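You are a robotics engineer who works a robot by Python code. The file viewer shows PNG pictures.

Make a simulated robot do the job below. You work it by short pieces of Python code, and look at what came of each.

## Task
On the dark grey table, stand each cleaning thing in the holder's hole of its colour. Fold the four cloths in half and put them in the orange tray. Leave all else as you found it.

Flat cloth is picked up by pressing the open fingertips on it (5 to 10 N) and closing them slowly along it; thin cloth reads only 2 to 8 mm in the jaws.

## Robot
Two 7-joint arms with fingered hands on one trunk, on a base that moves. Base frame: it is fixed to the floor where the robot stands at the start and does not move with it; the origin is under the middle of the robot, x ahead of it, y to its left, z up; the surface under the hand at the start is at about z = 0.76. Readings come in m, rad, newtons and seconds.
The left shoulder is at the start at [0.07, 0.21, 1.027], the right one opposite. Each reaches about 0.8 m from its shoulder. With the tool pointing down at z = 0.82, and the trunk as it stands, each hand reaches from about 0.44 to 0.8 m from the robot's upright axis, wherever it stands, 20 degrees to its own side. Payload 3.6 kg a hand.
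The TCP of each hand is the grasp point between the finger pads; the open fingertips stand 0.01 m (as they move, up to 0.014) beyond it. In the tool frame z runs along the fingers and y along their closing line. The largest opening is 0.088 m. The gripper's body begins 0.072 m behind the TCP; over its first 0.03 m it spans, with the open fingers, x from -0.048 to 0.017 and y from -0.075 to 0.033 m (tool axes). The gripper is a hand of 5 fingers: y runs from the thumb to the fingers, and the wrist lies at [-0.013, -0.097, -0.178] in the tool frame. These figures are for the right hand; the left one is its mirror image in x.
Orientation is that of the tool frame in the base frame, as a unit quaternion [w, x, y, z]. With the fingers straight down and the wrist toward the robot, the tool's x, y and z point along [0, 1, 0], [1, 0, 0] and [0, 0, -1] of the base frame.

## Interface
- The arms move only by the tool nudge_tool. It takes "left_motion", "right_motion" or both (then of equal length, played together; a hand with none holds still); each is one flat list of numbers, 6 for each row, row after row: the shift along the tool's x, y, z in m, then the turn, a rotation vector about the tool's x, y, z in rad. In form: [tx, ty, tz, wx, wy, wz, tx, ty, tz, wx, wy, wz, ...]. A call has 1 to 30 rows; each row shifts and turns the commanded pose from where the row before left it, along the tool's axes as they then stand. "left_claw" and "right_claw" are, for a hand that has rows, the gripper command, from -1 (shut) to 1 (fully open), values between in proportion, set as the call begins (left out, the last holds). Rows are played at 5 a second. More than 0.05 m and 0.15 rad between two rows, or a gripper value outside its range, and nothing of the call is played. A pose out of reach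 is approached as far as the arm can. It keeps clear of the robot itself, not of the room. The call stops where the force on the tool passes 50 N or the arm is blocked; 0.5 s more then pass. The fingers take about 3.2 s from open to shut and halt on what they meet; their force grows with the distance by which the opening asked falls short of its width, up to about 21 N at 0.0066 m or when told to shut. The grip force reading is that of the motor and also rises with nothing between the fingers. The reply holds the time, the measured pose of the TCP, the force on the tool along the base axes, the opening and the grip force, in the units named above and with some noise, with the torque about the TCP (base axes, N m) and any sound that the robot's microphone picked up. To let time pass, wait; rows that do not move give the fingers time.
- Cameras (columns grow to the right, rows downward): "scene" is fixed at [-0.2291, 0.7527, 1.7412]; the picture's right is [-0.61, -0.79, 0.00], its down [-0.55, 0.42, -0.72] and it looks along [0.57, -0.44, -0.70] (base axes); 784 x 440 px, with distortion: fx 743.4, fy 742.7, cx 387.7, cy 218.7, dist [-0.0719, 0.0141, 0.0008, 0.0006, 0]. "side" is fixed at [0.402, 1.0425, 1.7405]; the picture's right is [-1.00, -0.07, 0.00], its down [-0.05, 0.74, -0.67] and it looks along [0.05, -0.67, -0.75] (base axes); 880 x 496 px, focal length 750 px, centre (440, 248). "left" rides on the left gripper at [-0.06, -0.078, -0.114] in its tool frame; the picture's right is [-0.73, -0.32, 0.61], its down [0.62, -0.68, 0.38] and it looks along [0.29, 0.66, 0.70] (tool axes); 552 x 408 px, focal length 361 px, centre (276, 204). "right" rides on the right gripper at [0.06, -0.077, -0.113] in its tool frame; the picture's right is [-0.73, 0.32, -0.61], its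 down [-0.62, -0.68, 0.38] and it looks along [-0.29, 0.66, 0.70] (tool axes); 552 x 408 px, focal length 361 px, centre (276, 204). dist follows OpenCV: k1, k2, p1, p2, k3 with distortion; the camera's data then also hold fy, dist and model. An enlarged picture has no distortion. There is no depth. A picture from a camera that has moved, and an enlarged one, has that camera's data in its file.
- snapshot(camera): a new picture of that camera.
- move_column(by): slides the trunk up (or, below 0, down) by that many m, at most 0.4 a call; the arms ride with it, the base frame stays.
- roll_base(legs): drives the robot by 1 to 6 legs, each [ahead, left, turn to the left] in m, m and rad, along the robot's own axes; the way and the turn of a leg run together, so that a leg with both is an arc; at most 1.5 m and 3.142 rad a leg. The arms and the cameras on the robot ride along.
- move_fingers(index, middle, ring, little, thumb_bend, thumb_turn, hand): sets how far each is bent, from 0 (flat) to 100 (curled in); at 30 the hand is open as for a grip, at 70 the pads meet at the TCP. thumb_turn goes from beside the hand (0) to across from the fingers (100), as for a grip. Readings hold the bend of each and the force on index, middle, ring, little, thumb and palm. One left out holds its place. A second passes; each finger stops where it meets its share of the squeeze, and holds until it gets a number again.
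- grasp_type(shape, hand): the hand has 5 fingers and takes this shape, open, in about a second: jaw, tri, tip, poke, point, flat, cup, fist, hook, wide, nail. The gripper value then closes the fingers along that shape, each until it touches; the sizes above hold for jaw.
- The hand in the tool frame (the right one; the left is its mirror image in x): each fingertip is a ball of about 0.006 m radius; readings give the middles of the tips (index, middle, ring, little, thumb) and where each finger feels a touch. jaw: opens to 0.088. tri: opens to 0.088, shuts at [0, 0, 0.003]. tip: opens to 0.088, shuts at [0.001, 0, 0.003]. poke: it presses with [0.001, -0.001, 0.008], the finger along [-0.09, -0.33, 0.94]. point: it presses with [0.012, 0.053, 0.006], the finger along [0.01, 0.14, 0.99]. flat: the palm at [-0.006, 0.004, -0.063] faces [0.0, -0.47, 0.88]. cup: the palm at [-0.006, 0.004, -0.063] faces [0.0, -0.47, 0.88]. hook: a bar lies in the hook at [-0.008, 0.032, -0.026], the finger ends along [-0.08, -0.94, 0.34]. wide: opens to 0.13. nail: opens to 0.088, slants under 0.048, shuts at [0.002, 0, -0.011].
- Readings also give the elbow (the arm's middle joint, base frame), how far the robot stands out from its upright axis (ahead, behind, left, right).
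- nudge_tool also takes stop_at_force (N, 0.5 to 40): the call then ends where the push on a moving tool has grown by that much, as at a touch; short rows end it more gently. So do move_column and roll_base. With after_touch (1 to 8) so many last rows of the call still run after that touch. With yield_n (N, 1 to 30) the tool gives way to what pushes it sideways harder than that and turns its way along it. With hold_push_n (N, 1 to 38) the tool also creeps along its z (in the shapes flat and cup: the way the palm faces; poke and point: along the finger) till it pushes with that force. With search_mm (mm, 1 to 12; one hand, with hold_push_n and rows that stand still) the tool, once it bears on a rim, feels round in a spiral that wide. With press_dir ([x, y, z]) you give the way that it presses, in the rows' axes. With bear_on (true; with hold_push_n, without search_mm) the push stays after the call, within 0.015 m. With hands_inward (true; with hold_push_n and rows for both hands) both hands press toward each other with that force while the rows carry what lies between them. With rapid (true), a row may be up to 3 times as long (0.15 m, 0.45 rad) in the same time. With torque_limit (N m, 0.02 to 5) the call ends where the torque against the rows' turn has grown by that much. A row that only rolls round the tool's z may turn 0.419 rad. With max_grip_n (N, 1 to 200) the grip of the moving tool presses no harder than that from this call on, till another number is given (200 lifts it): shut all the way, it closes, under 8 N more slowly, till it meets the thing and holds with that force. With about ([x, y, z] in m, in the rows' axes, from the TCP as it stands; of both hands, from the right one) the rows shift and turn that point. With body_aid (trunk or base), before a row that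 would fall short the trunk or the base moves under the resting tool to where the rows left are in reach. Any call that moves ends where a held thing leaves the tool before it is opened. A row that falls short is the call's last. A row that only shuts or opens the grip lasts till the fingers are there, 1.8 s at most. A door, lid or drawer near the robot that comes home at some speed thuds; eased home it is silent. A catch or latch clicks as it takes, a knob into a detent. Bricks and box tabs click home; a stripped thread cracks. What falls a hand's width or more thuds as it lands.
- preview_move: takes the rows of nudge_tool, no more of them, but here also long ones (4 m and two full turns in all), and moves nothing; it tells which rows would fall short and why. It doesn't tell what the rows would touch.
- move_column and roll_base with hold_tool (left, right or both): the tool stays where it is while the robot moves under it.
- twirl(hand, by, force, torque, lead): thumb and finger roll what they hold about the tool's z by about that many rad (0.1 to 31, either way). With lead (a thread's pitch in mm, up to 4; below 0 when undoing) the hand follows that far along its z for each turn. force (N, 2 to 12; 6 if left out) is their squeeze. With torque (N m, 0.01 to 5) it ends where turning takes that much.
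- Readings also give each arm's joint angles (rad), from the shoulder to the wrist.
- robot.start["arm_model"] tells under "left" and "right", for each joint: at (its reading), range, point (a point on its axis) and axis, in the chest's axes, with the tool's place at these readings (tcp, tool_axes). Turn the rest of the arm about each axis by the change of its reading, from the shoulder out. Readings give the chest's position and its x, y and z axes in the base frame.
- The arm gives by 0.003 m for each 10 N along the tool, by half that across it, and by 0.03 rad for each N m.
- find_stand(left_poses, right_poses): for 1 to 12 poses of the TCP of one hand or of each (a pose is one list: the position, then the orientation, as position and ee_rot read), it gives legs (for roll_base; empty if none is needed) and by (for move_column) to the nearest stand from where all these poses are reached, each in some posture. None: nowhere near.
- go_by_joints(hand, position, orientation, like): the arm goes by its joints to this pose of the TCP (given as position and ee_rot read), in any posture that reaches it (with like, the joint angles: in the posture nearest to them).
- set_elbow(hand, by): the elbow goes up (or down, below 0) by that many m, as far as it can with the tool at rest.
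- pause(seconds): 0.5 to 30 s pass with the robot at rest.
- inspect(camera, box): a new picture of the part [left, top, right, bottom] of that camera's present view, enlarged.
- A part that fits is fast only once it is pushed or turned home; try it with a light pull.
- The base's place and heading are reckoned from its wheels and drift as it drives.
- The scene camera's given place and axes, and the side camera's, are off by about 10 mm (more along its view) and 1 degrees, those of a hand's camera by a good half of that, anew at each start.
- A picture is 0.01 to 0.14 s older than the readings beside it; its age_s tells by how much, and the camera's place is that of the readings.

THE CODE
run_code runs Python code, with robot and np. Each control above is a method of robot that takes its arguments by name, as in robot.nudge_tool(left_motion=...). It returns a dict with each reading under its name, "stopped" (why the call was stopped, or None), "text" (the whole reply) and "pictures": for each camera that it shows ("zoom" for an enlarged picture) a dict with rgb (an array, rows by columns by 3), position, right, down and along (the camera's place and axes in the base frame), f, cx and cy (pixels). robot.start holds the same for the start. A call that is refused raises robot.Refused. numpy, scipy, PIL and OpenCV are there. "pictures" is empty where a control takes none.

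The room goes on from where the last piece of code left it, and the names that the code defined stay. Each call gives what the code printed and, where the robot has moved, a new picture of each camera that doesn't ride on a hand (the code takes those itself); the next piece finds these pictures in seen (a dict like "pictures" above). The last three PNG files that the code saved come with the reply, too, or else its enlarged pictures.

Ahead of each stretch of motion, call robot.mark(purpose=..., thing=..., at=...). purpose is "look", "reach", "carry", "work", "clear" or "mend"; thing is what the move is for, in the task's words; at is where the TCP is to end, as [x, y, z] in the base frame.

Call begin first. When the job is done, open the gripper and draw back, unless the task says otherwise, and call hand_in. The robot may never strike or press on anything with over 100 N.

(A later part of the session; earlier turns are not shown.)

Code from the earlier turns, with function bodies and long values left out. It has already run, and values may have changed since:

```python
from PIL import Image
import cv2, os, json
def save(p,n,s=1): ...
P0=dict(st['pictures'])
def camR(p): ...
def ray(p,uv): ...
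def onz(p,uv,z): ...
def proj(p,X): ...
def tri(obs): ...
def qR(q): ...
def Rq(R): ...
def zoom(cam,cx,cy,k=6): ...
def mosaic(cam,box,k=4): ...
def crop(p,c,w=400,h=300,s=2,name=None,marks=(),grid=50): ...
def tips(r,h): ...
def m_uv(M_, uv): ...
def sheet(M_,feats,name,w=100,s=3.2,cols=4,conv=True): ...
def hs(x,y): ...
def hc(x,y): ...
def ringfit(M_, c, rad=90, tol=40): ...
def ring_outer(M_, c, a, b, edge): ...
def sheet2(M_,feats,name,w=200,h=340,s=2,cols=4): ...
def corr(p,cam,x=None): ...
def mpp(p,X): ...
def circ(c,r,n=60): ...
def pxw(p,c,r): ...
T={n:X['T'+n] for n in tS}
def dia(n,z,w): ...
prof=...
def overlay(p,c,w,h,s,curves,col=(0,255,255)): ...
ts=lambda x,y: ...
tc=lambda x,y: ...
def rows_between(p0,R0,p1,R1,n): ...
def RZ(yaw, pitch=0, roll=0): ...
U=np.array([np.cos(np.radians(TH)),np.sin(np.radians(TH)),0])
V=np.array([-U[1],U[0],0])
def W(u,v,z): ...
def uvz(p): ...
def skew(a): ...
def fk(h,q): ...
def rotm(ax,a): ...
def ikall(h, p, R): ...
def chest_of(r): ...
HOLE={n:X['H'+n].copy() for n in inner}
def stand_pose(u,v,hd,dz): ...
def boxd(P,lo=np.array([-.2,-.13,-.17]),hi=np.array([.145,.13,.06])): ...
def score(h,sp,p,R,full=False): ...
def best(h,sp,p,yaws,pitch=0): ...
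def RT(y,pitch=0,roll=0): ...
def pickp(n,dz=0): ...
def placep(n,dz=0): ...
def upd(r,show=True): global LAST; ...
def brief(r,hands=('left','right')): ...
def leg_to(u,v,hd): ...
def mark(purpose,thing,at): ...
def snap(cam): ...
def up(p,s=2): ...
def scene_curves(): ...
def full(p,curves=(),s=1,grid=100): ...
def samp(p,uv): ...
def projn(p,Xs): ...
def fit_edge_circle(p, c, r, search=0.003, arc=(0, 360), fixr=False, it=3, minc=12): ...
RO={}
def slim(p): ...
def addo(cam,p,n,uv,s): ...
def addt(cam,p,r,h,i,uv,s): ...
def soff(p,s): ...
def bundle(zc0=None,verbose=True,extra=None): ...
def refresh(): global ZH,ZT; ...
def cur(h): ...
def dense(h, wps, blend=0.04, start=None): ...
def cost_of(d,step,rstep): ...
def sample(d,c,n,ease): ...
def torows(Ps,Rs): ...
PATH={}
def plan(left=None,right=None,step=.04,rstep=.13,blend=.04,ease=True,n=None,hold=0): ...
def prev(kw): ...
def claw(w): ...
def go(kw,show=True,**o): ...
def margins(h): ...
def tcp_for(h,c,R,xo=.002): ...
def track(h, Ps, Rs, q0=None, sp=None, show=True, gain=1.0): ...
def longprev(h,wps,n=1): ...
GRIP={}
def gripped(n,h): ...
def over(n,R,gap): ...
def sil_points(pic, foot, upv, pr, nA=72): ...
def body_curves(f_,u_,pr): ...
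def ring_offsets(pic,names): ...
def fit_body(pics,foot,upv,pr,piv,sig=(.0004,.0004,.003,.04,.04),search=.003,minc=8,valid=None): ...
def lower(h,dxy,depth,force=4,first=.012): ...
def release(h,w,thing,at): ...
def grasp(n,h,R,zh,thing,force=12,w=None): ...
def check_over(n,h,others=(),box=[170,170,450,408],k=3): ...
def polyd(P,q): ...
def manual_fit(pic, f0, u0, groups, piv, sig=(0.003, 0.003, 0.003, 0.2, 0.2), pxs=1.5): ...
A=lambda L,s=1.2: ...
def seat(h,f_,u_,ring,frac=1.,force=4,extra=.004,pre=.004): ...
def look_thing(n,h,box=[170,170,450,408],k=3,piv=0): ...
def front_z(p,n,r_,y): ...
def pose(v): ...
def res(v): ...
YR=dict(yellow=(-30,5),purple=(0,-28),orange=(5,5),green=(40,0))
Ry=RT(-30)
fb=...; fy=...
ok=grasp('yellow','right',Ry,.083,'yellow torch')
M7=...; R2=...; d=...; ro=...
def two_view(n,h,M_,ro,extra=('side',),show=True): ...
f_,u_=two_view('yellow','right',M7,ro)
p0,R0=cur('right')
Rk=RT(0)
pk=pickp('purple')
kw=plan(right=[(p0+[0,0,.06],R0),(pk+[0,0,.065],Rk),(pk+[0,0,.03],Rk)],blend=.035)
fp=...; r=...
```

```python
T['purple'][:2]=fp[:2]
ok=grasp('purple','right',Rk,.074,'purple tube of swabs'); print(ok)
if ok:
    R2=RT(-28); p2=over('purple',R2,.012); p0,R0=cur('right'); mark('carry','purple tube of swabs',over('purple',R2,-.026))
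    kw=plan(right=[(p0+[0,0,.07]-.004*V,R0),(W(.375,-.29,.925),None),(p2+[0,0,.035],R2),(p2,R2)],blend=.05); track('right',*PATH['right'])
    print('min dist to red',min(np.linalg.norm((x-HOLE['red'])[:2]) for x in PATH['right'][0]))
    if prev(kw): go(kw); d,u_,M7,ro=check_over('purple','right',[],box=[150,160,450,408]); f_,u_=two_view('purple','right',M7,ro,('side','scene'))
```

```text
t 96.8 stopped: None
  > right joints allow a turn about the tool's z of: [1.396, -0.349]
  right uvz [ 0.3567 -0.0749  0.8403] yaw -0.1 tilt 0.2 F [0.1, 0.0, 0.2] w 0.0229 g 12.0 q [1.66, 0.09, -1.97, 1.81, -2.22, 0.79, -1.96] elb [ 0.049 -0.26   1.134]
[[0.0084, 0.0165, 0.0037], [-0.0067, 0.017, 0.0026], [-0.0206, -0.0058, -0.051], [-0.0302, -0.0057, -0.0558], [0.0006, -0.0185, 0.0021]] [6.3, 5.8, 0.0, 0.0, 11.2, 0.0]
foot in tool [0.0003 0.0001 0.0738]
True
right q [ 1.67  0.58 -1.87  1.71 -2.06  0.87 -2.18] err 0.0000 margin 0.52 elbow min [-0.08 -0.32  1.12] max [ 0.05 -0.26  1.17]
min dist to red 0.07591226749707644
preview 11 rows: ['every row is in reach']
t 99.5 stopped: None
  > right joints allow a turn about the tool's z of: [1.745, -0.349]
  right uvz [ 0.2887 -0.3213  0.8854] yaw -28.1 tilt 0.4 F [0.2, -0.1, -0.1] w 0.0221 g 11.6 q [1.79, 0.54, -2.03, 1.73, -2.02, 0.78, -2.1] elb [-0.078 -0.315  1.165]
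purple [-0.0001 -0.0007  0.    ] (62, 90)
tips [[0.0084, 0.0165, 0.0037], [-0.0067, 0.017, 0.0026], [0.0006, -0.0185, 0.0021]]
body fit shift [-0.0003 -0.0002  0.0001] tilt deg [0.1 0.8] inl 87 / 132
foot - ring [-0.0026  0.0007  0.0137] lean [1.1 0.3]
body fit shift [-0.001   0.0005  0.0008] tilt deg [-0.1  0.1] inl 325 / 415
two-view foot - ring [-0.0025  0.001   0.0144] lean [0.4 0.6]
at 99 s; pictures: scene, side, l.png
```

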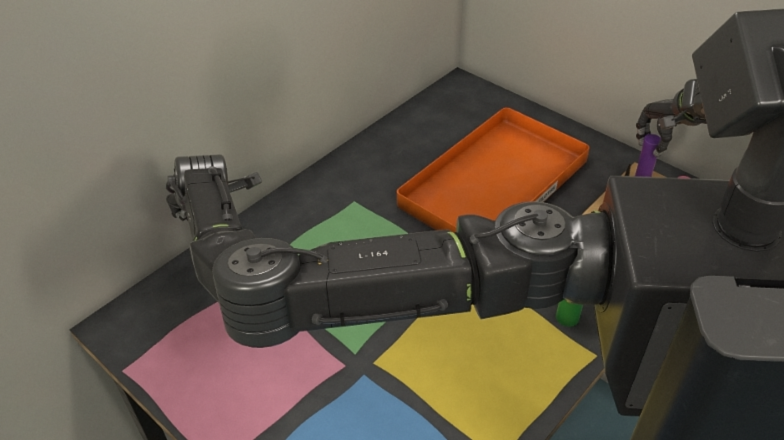

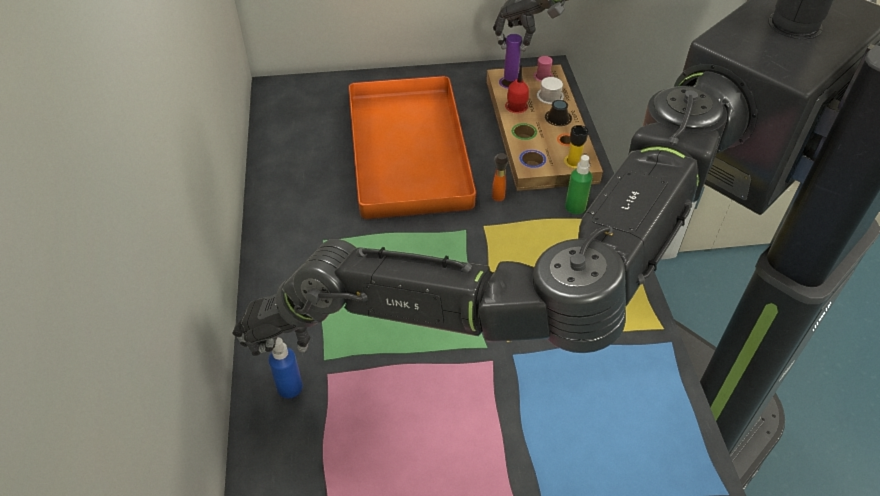

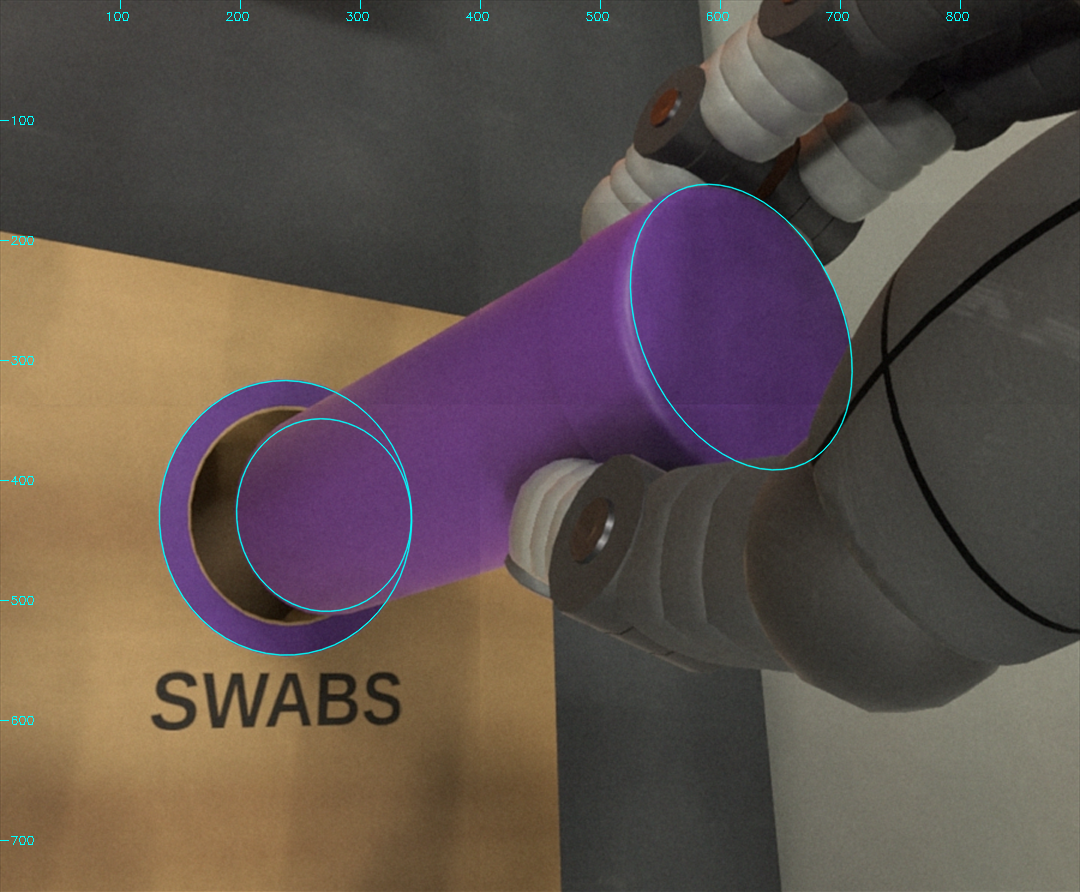

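```python
mark('carry','purple tube of swabs',over('purple',R2,-.026)); dep=seat('right',f_,u_,ro['purple'][0],frac=0.); os.rename('l.png','s.png')
if dep>.022:
    p0,R0=cur('right')
    r=release('right',.046,'purple tube of swabs',p0+[0,0,.07]); print(r['right_width'])
    Rk=RT(5); pk=pickp('orange'); mark('reach','orange brush',pk)
    kw=plan(right=[(p0+[0,0,.085],R0),(pk+[0,0,.095],Rk),(pk+[0,0,.04],Rk)],blend=.04); track('right',*PATH['right'])
    if prev(kw): r=go(kw); fp=look_thing('orange','right',box=[130,140,450,408])
```

```text
t 102.2 stopped: stopped in row 10 (right hand): the force on the tool changed by as much as was asked; the commanded pose now lies on the row's line, as far along as the tool got
  > right joints allow a turn about the tool's z of: [1.745, -0.349]
  > stopped in row 10 (right hand): the force on the tool changed by as much as was asked; the commanded pose now lies on the row's line, as far along as the tool got
  right uvz [ 0.2911 -0.3228  0.8477] yaw -28.1 tilt 0.4 F [-0.2, -0.4, 1.1] w 0.0222 g 12.3 q [1.71, 0.52, -2.05, 1.68, -2.11, 0.74, -2.06] elb [-0.07  -0.315  1.142]
foot below ring 0.02331706657428423 fingers [6.5, 5.5, 0.1, 0.0, 11.4, 0.0]
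0.0464
right q [ 1.7  -0.01 -1.89  1.82 -2.14  0.85 -2.01] err 0.0000 margin 0.39 elbow min [-0.08 -0.32  1.13] max [ 0.07 -0.24  1.18]
preview 12 rows: ['every row is in reach']
t 106.9 stopped: None
  > right joints allow a turn about the tool's z of: [1.047, -0.349]
  right uvz [ 0.3644 -0.0197  0.8726] yaw 5.0 tilt 0.4 F [0.1, 0.0, 1.2] w 0.0464 g 0.1 q [1.73, -0.01, -1.92, 1.83, -2.15, 0.82, -1.96] elb [ 0.073 -0.236  1.156]
body fit shift [-0.0016  0.      0.0001] tilt deg [0. 0.] inl 133 / 153
at 107 s; pictures: scene, side, s.png, l.png
```

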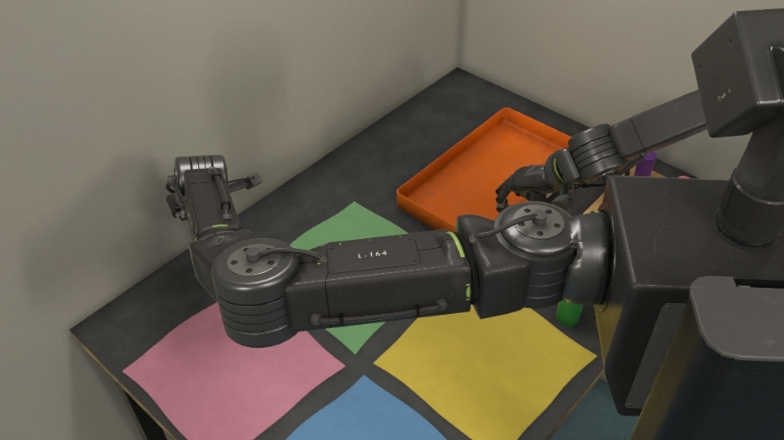

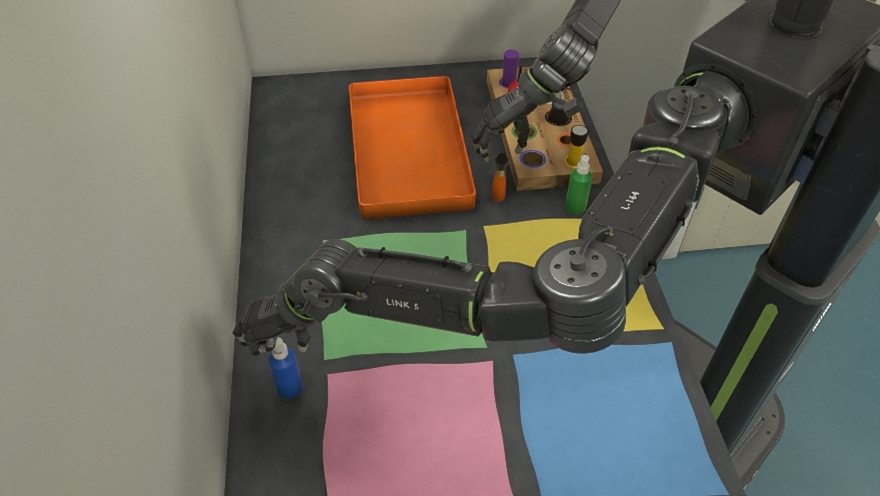

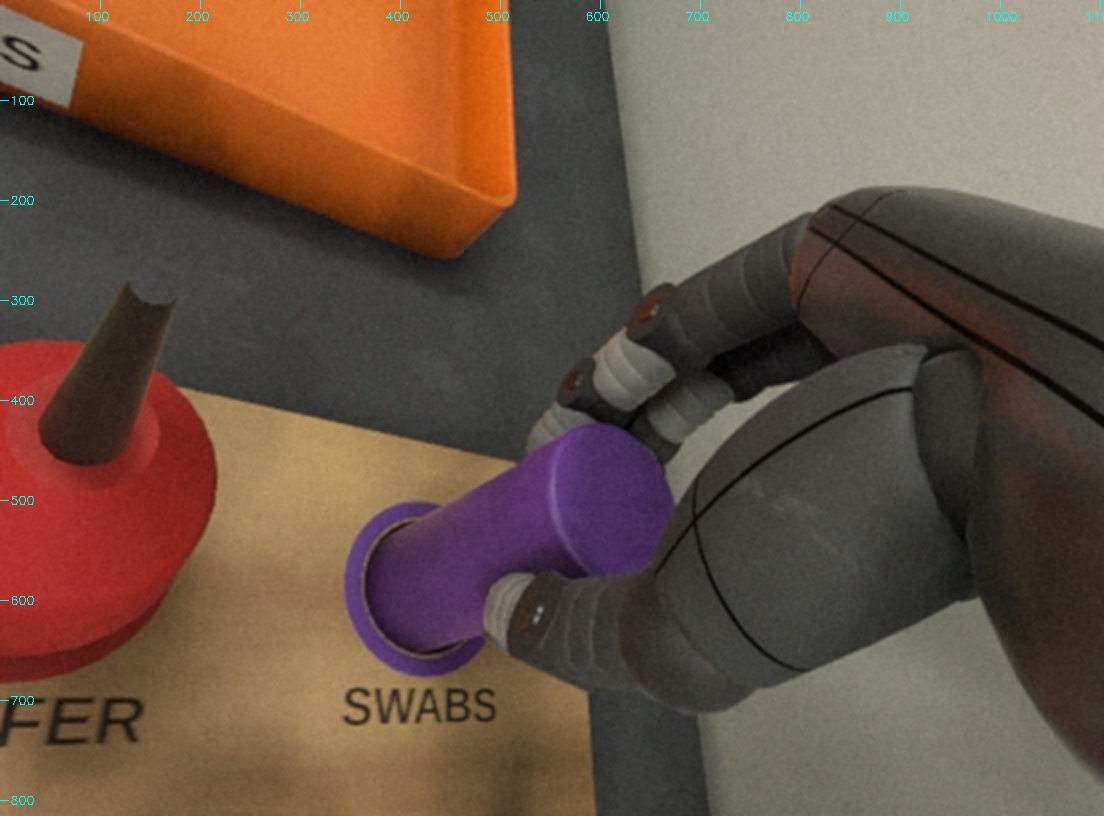

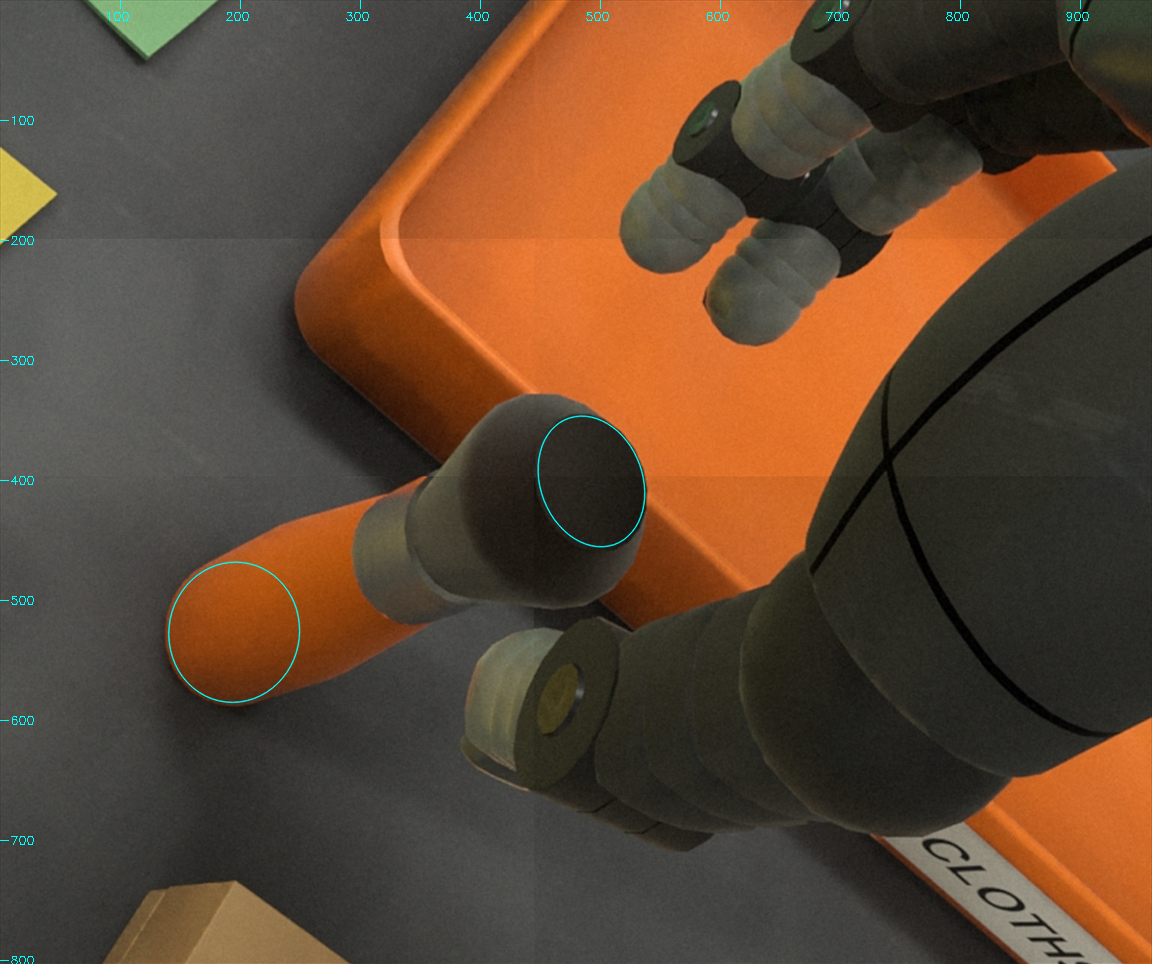

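```python
T['orange'][:2]=fp[:2]
ok=grasp('orange','right',Rk,.066,'orange brush',w=.036,force=10); print(ok)
if ok:
    R2=RT(3); p2=over('orange',R2,.012); p0,R0=cur('right'); mark('carry','orange brush',over('orange',R2,-.026))
    kw=plan(right=[(p0+[0,0,.07],R0),(W(.30,-.127,.905),None),(p2+[0,0,.025],R2),(p2,R2)],blend=.04); track('right',*PATH['right'])
    print('min dist to torch',min(np.linalg.norm((x-HOLE['yellow'])[:2]) for x in PATH['right'][0]))
    if prev(kw): go(kw); d,u_,M7,ro=check_over('orange','right',['green'],box=[150,160,450,408]); f_,u_=two_view('orange','right',M7,ro,('side',)); Image.open('tv.png').save('tv2.png')
```

```text
t 109.9 stopped: None
  > right joints allow a turn about the tool's z of: [1.047, -0.349]
  right uvz [ 0.3622 -0.0209  0.8324] yaw 5.0 tilt 0.3 F [0.0, -0.5, 0.5] w 0.0095 g 9.5 q [1.6, -0.01, -1.93, 1.8, -2.26, 0.85, -1.98] elb [ 0.074 -0.238  1.115]
[[0.0069, 0.01, 0.0034], [-0.0079, 0.0103, 0.0038], [-0.0212, -0.0065, -0.0519], [-0.0307, -0.0064, -0.0564], [0.0005, -0.0135, 0.0022]] [5.1, 4.8, 0.0, 0.0, 10.1, 0.0]
foot in tool [0.0009 0.0001 0.0659]
True
right q [ 1.64  0.65 -1.88  2.31 -2.24  0.89 -2.18] err 0.0000 margin 0.19 elbow min [-0.11 -0.32  1.11] max [ 0.07 -0.24  1.17]
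min dist to torch 0.06261017699799987
preview 9 rows: ['every row is in reach']
t 112.4 stopped: None
  > right joints allow a turn about the tool's z of: [6.283, -0.349]
  right uvz [ 0.213  -0.1286  0.876 ] yaw 2.9 tilt 0.4 F [0.5, -0.4, 0.5] w 0.0095 g 9.8 q [1.73, 0.62, -1.97, 2.32, -2.25, 0.84, -2.11] elb [-0.101 -0.32   1.147]
orange [-0.0015 -0.0007  0.    ] (67, 90)
green [-0.0013 -0.0008  0.    ] (28, 90)
tips [[0.0069, 0.01, 0.0034], [-0.0079, 0.0103, 0.0038], [0.0005, -0.0135, 0.0022]]
body fit shift [-0.0003 -0.0004 -0.0007] tilt deg [-1.2  1.8] inl 74 / 122
foot - ring [-0.0016  0.0003  0.0115] lean [2.3 0.4]
body fit shift [-0.0011 -0.0006  0.0006] tilt deg [-0.5  1.3] inl 209 / 256
two-view foot - ring [-0.0018  0.0008  0.0127] lean [ 1.6 -0.2]
at 112 s; pictures: scene, side, l.png, tv.png, tv2.png
```

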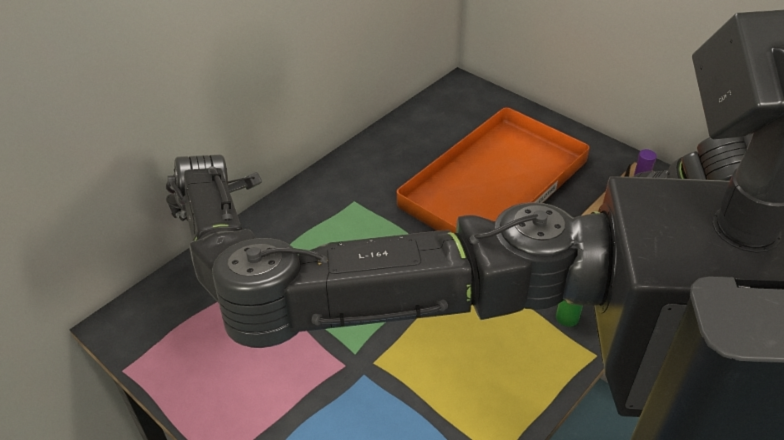

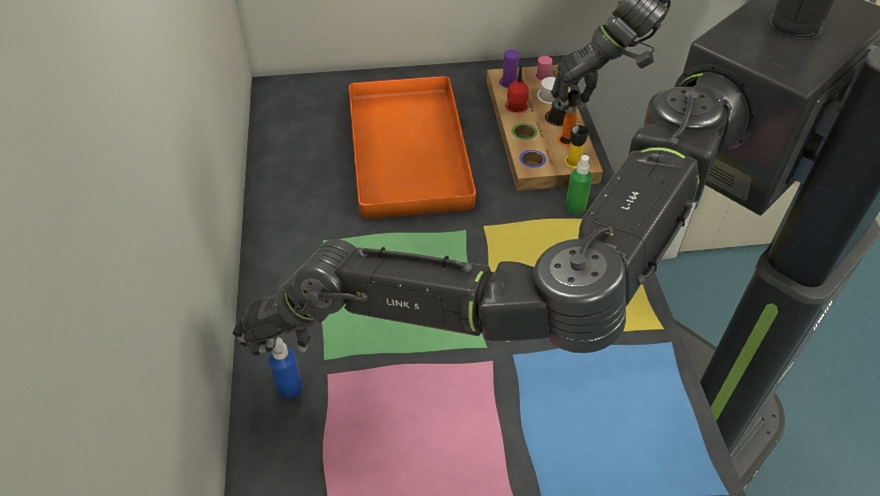

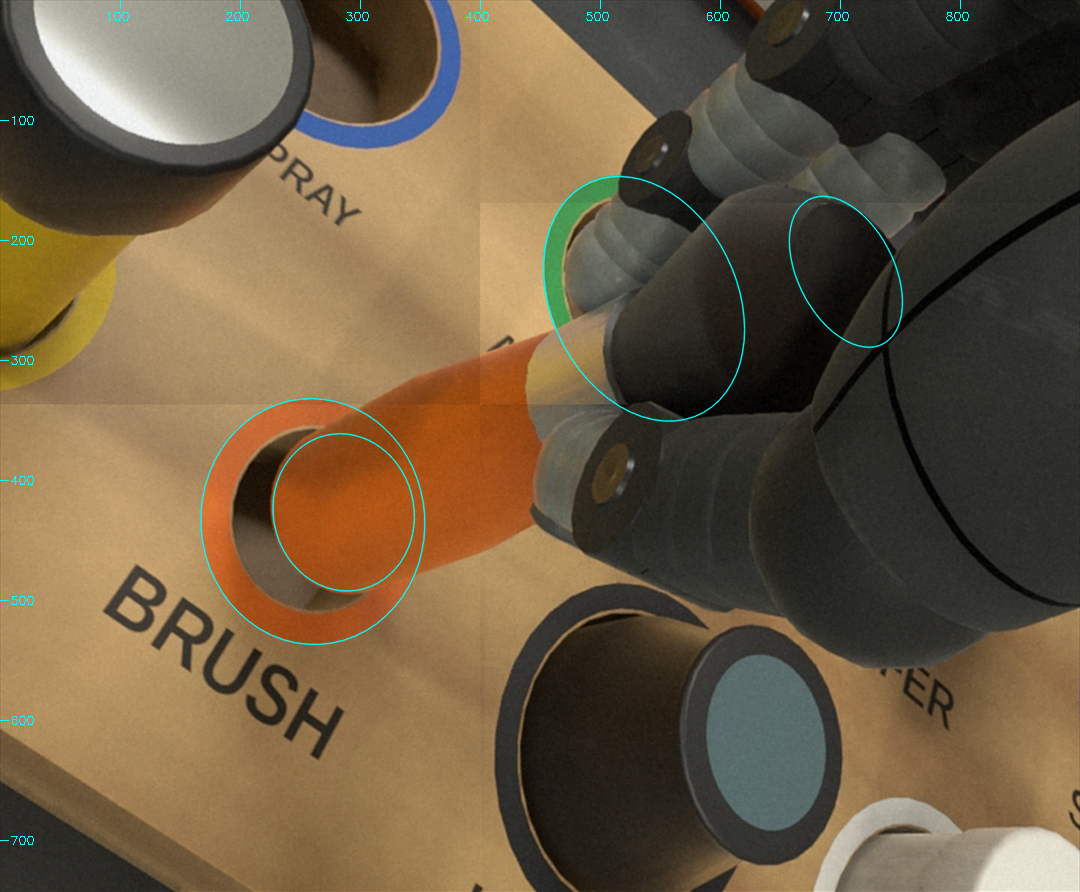

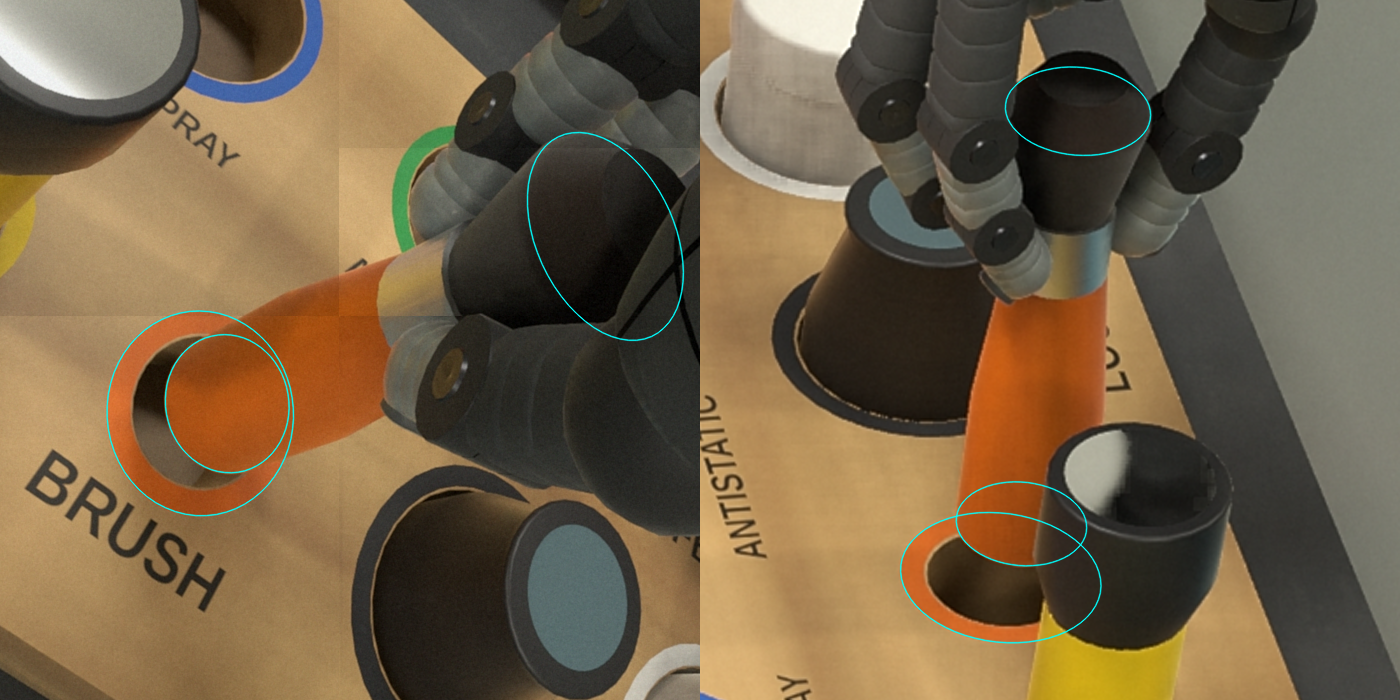

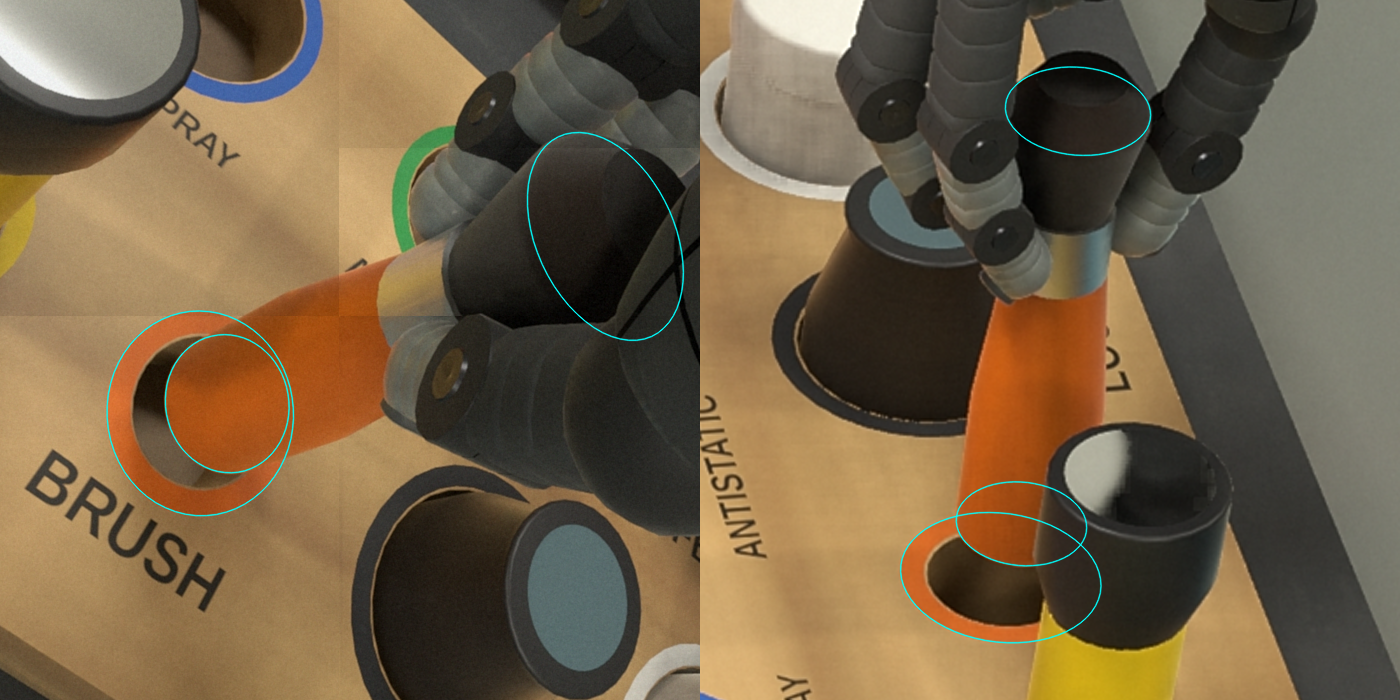

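```python
mark('carry','orange brush',over('orange',R2,-.026)); dep=seat('right',f_,u_,ro['orange'][0],frac=1.); os.rename('l.png','s.png')
if dep>.022:
    p0,R0=cur('right')
    r=release('right',.040,'orange brush',p0+[0,0,.07]); print(r['right_width'])
    Rk=RT(40); pk=pickp('green'); mark('reach','green antistatic spray',pk)
    kw=plan(right=[(p0+[0,0,.08],R0),(pk+[0,0,.08],Rk),(pk+[0,0,.035],Rk)],blend=.03); track('right',*PATH['right']); print(np.array([uvz(x) for x in PATH['right'][0]]))
    if prev(kw): r=go(kw,right_claw=claw(.054)); fp=look_thing('green','right',box=[130,140,450,408])
```

```text
t 115.1 stopped: stopped in row 10 (right hand): the force on the tool changed by as much as was asked; the commanded pose now lies on the row's line, as far along as the tool got
  > right joints allow a turn about the tool's z of: [6.283, -0.524]
  > stopped in row 10 (right hand): the force on the tool changed by as much as was asked; the commanded pose now lies on the row's line, as far along as the tool got
  right uvz [ 0.2134 -0.1289  0.8398] yaw 2.9 tilt 1.1 F [0.1, -0.1, 0.7] w 0.0097 g 9.8 q [1.61, 0.63, -1.99, 2.29, -2.43, 0.83, -2.07] elb [-0.101 -0.323  1.114]
foot below ring 0.023574602267779854 fingers [5.2, 6.0, 0.1, 0.0, 10.8, 0.0]
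0.0387
right q [ 1.78  0.21 -1.97  2.26 -2.06  0.61 -2.44] err 0.0000 margin 0.16 elbow min [-0.11 -0.32  1.1 ] max [ 0.02 -0.28  1.19]
[[ 0.2131 -0.129   0.8393]
 [ 0.2132 -0.1289  0.8576]
 [ 0.2133 -0.1287  0.8943]
 [ 0.2148 -0.1137  0.9174]
 [ 0.2172 -0.0885  0.92  ]
 [ 0.2199 -0.0609  0.9201]
 [ 0.2225 -0.0332  0.9203]
 [ 0.2252 -0.0056  0.9203]
 [ 0.2271  0.0147  0.9124]
 [ 0.2278  0.0216  0.8884]
 [ 0.2278  0.0216  0.8755]]
preview 10 rows: ['every row is in reach']
t 119.2 stopped: None
  > right joints allow a turn about the tool's z of: [1.571, -0.175]
  right uvz [0.2283 0.0215 0.8753] yaw 39.7 tilt 0.5 F [0.5, -1.0, 0.7] w 0.0547 g 0.1 q [1.73, 0.24, -1.93, 2.27, -2.08, 0.67, -2.46] elb [ 0.012 -0.282  1.155]
body fit shift [-0.0022 -0.0002  0.    ] tilt deg [ 0. -0.] inl 112 / 142
at 119 s; pictures: scene, side, s.png, l.png
```

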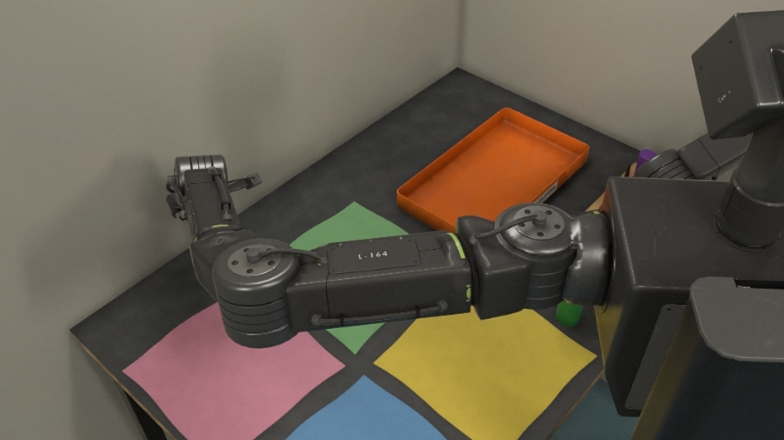

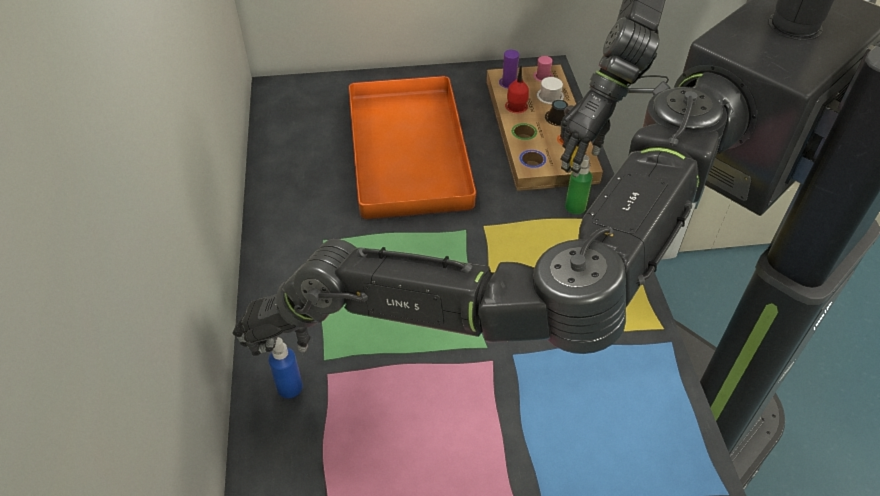

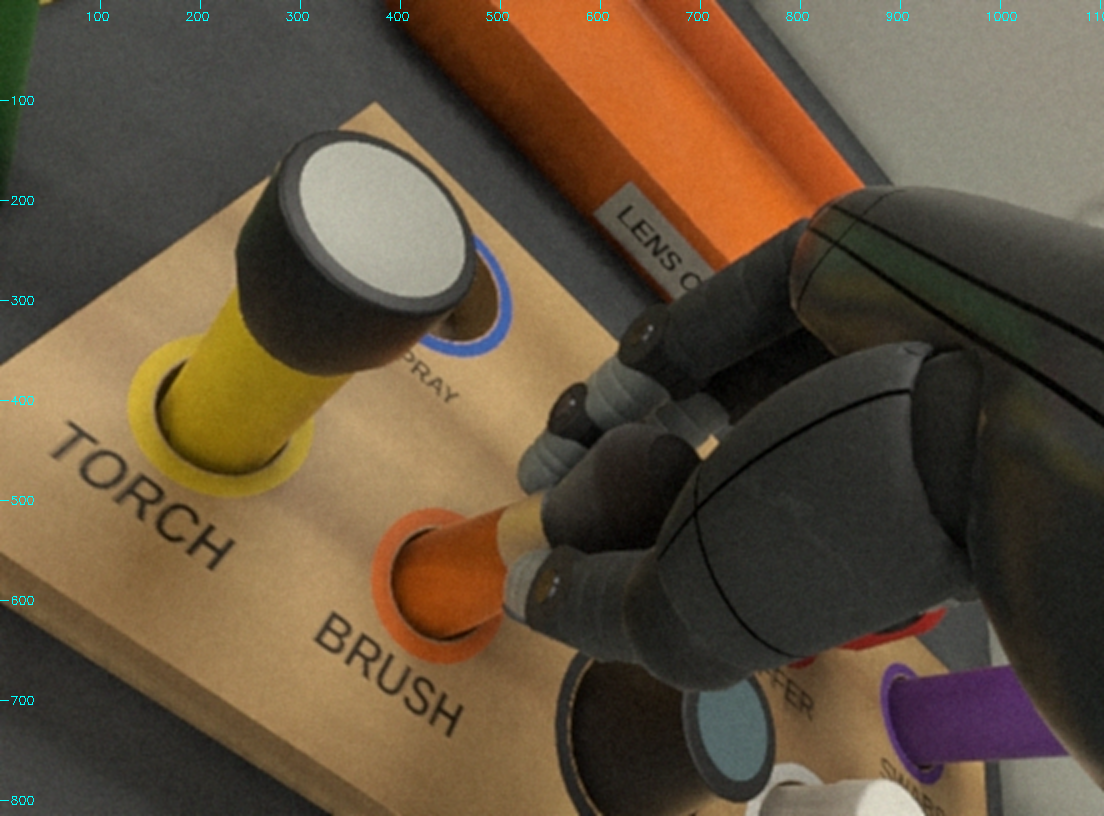

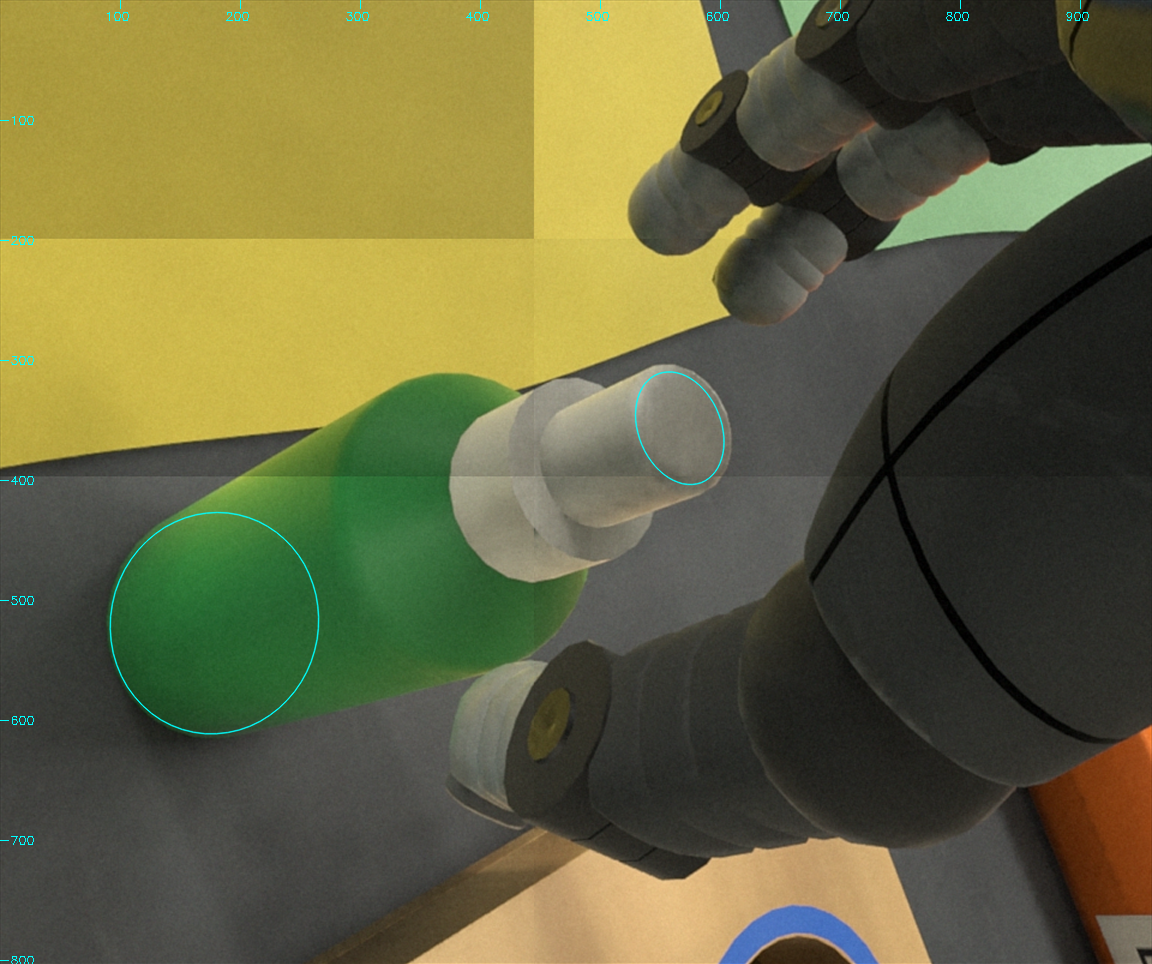

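```python
T['green'][:2]=(fp[:2]+T['green'][:2])/2
ok=grasp('green','right',Rk,.070,'green antistatic spray',force=13); print(ok)
if ok:
    R2=RT(8); p2=over('green',R2,.012); p0,R0=cur('right'); mark('carry','green antistatic spray',over('green',R2,-.026))
    kw=plan(right=[(p0+[0,0,.055]+.005*U,R0),(W(.30,-.02,.905),None),(p2+[0,0,.025],R2),(p2,R2)],blend=.04); track('right',*PATH['right'])
    print('min dist to torch',min(np.linalg.norm((x-HOLE['yellow'])[:2]) for x in PATH['right'][0])); print(np.array([uvz(x) for x in PATH['right'][0]]))
    if prev(kw): go(kw); d,u_,M7,ro=check_over('green','right',['red'],box=[150,160,450,408]); f_,u_=two_view('green','right',M7,ro,('side',))
```

```text
t 122.2 stopped: None
  > right joints allow a turn about the tool's z of: [1.396, -0.175]
  right uvz [0.2266 0.0213 0.8364] yaw 40.2 tilt 0.1 F [0.0, 0.0, 0.6] w 0.0302 g 11.0 q [1.63, 0.23, -1.99, 2.23, -2.19, 0.65, -2.46] elb [ 0.015 -0.283  1.121]
[[0.0065, 0.0206, 0.0031], [-0.0081, 0.0207, 0.0035], [-0.0205, -0.0057, -0.0511], [-0.0306, -0.0069, -0.0559], [-0.0002, -0.0243, 0.0025]] [4.6, 5.0, 0.0, 0.0, 9.3, 0.0]
foot in tool [-0.0001  0.0002  0.0699]
True
right q [ 1.73  0.47 -1.94  1.97 -1.95  0.68 -2.48] err 0.0000 margin 0.28 elbow min [-0.06 -0.31  1.13] max [ 0.02 -0.27  1.2 ]
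min dist to torch 0.08333413151576545
[[ 0.2266  0.0213  0.8364]
 [ 0.2283  0.0213  0.8547]
 [ 0.2426  0.0143  0.8869]
 [ 0.2717 -0.0032  0.8994]
 [ 0.2937 -0.0316  0.904 ]
 [ 0.2963 -0.0679  0.905 ]
 [ 0.2934 -0.1045  0.905 ]
 [ 0.2906 -0.1412  0.9049]
 [ 0.2891 -0.1609  0.8927]
 [ 0.289  -0.1619  0.8799]]
preview 9 rows: ['every row is in reach']
t 124.5 stopped: None
  > right joints allow a turn about the tool's z of: [2.269, -0.175]
  right uvz [ 0.2889 -0.1619  0.8798] yaw 8.0 tilt 0.3 F [-0.4, -0.9, -0.6] w 0.0293 g 12.4 q [1.77, 0.47, -1.98, 1.98, -1.95, 0.64, -2.45] elb [-0.054 -0.309  1.161]
green [-0.0013 -0.0008  0.    ] (60, 90)
red [-0.0015 -0.0009  0.    ] (24, 90)
tips [[0.0085, 0.0187, 0.0035], [-0.0076, 0.0187, 0.0032], [0.0006, -0.024, 0.0016]]
body fit shift [-0.      0.     -0.0011] tilt deg [0.8 0.9] inl 74 / 125
foot - ring [0.0003 0.0023 0.0108] lean [ 0.7 -1.2]
body fit shift [-0.0008  0.0004  0.0005] tilt deg [0.6 0.9] inl 141 / 221
two-view foot - ring [-0.0005  0.0025  0.0124] lean [ 0.7 -1. ]
at 125 s; pictures: scene, side, l.png, tv.png
```

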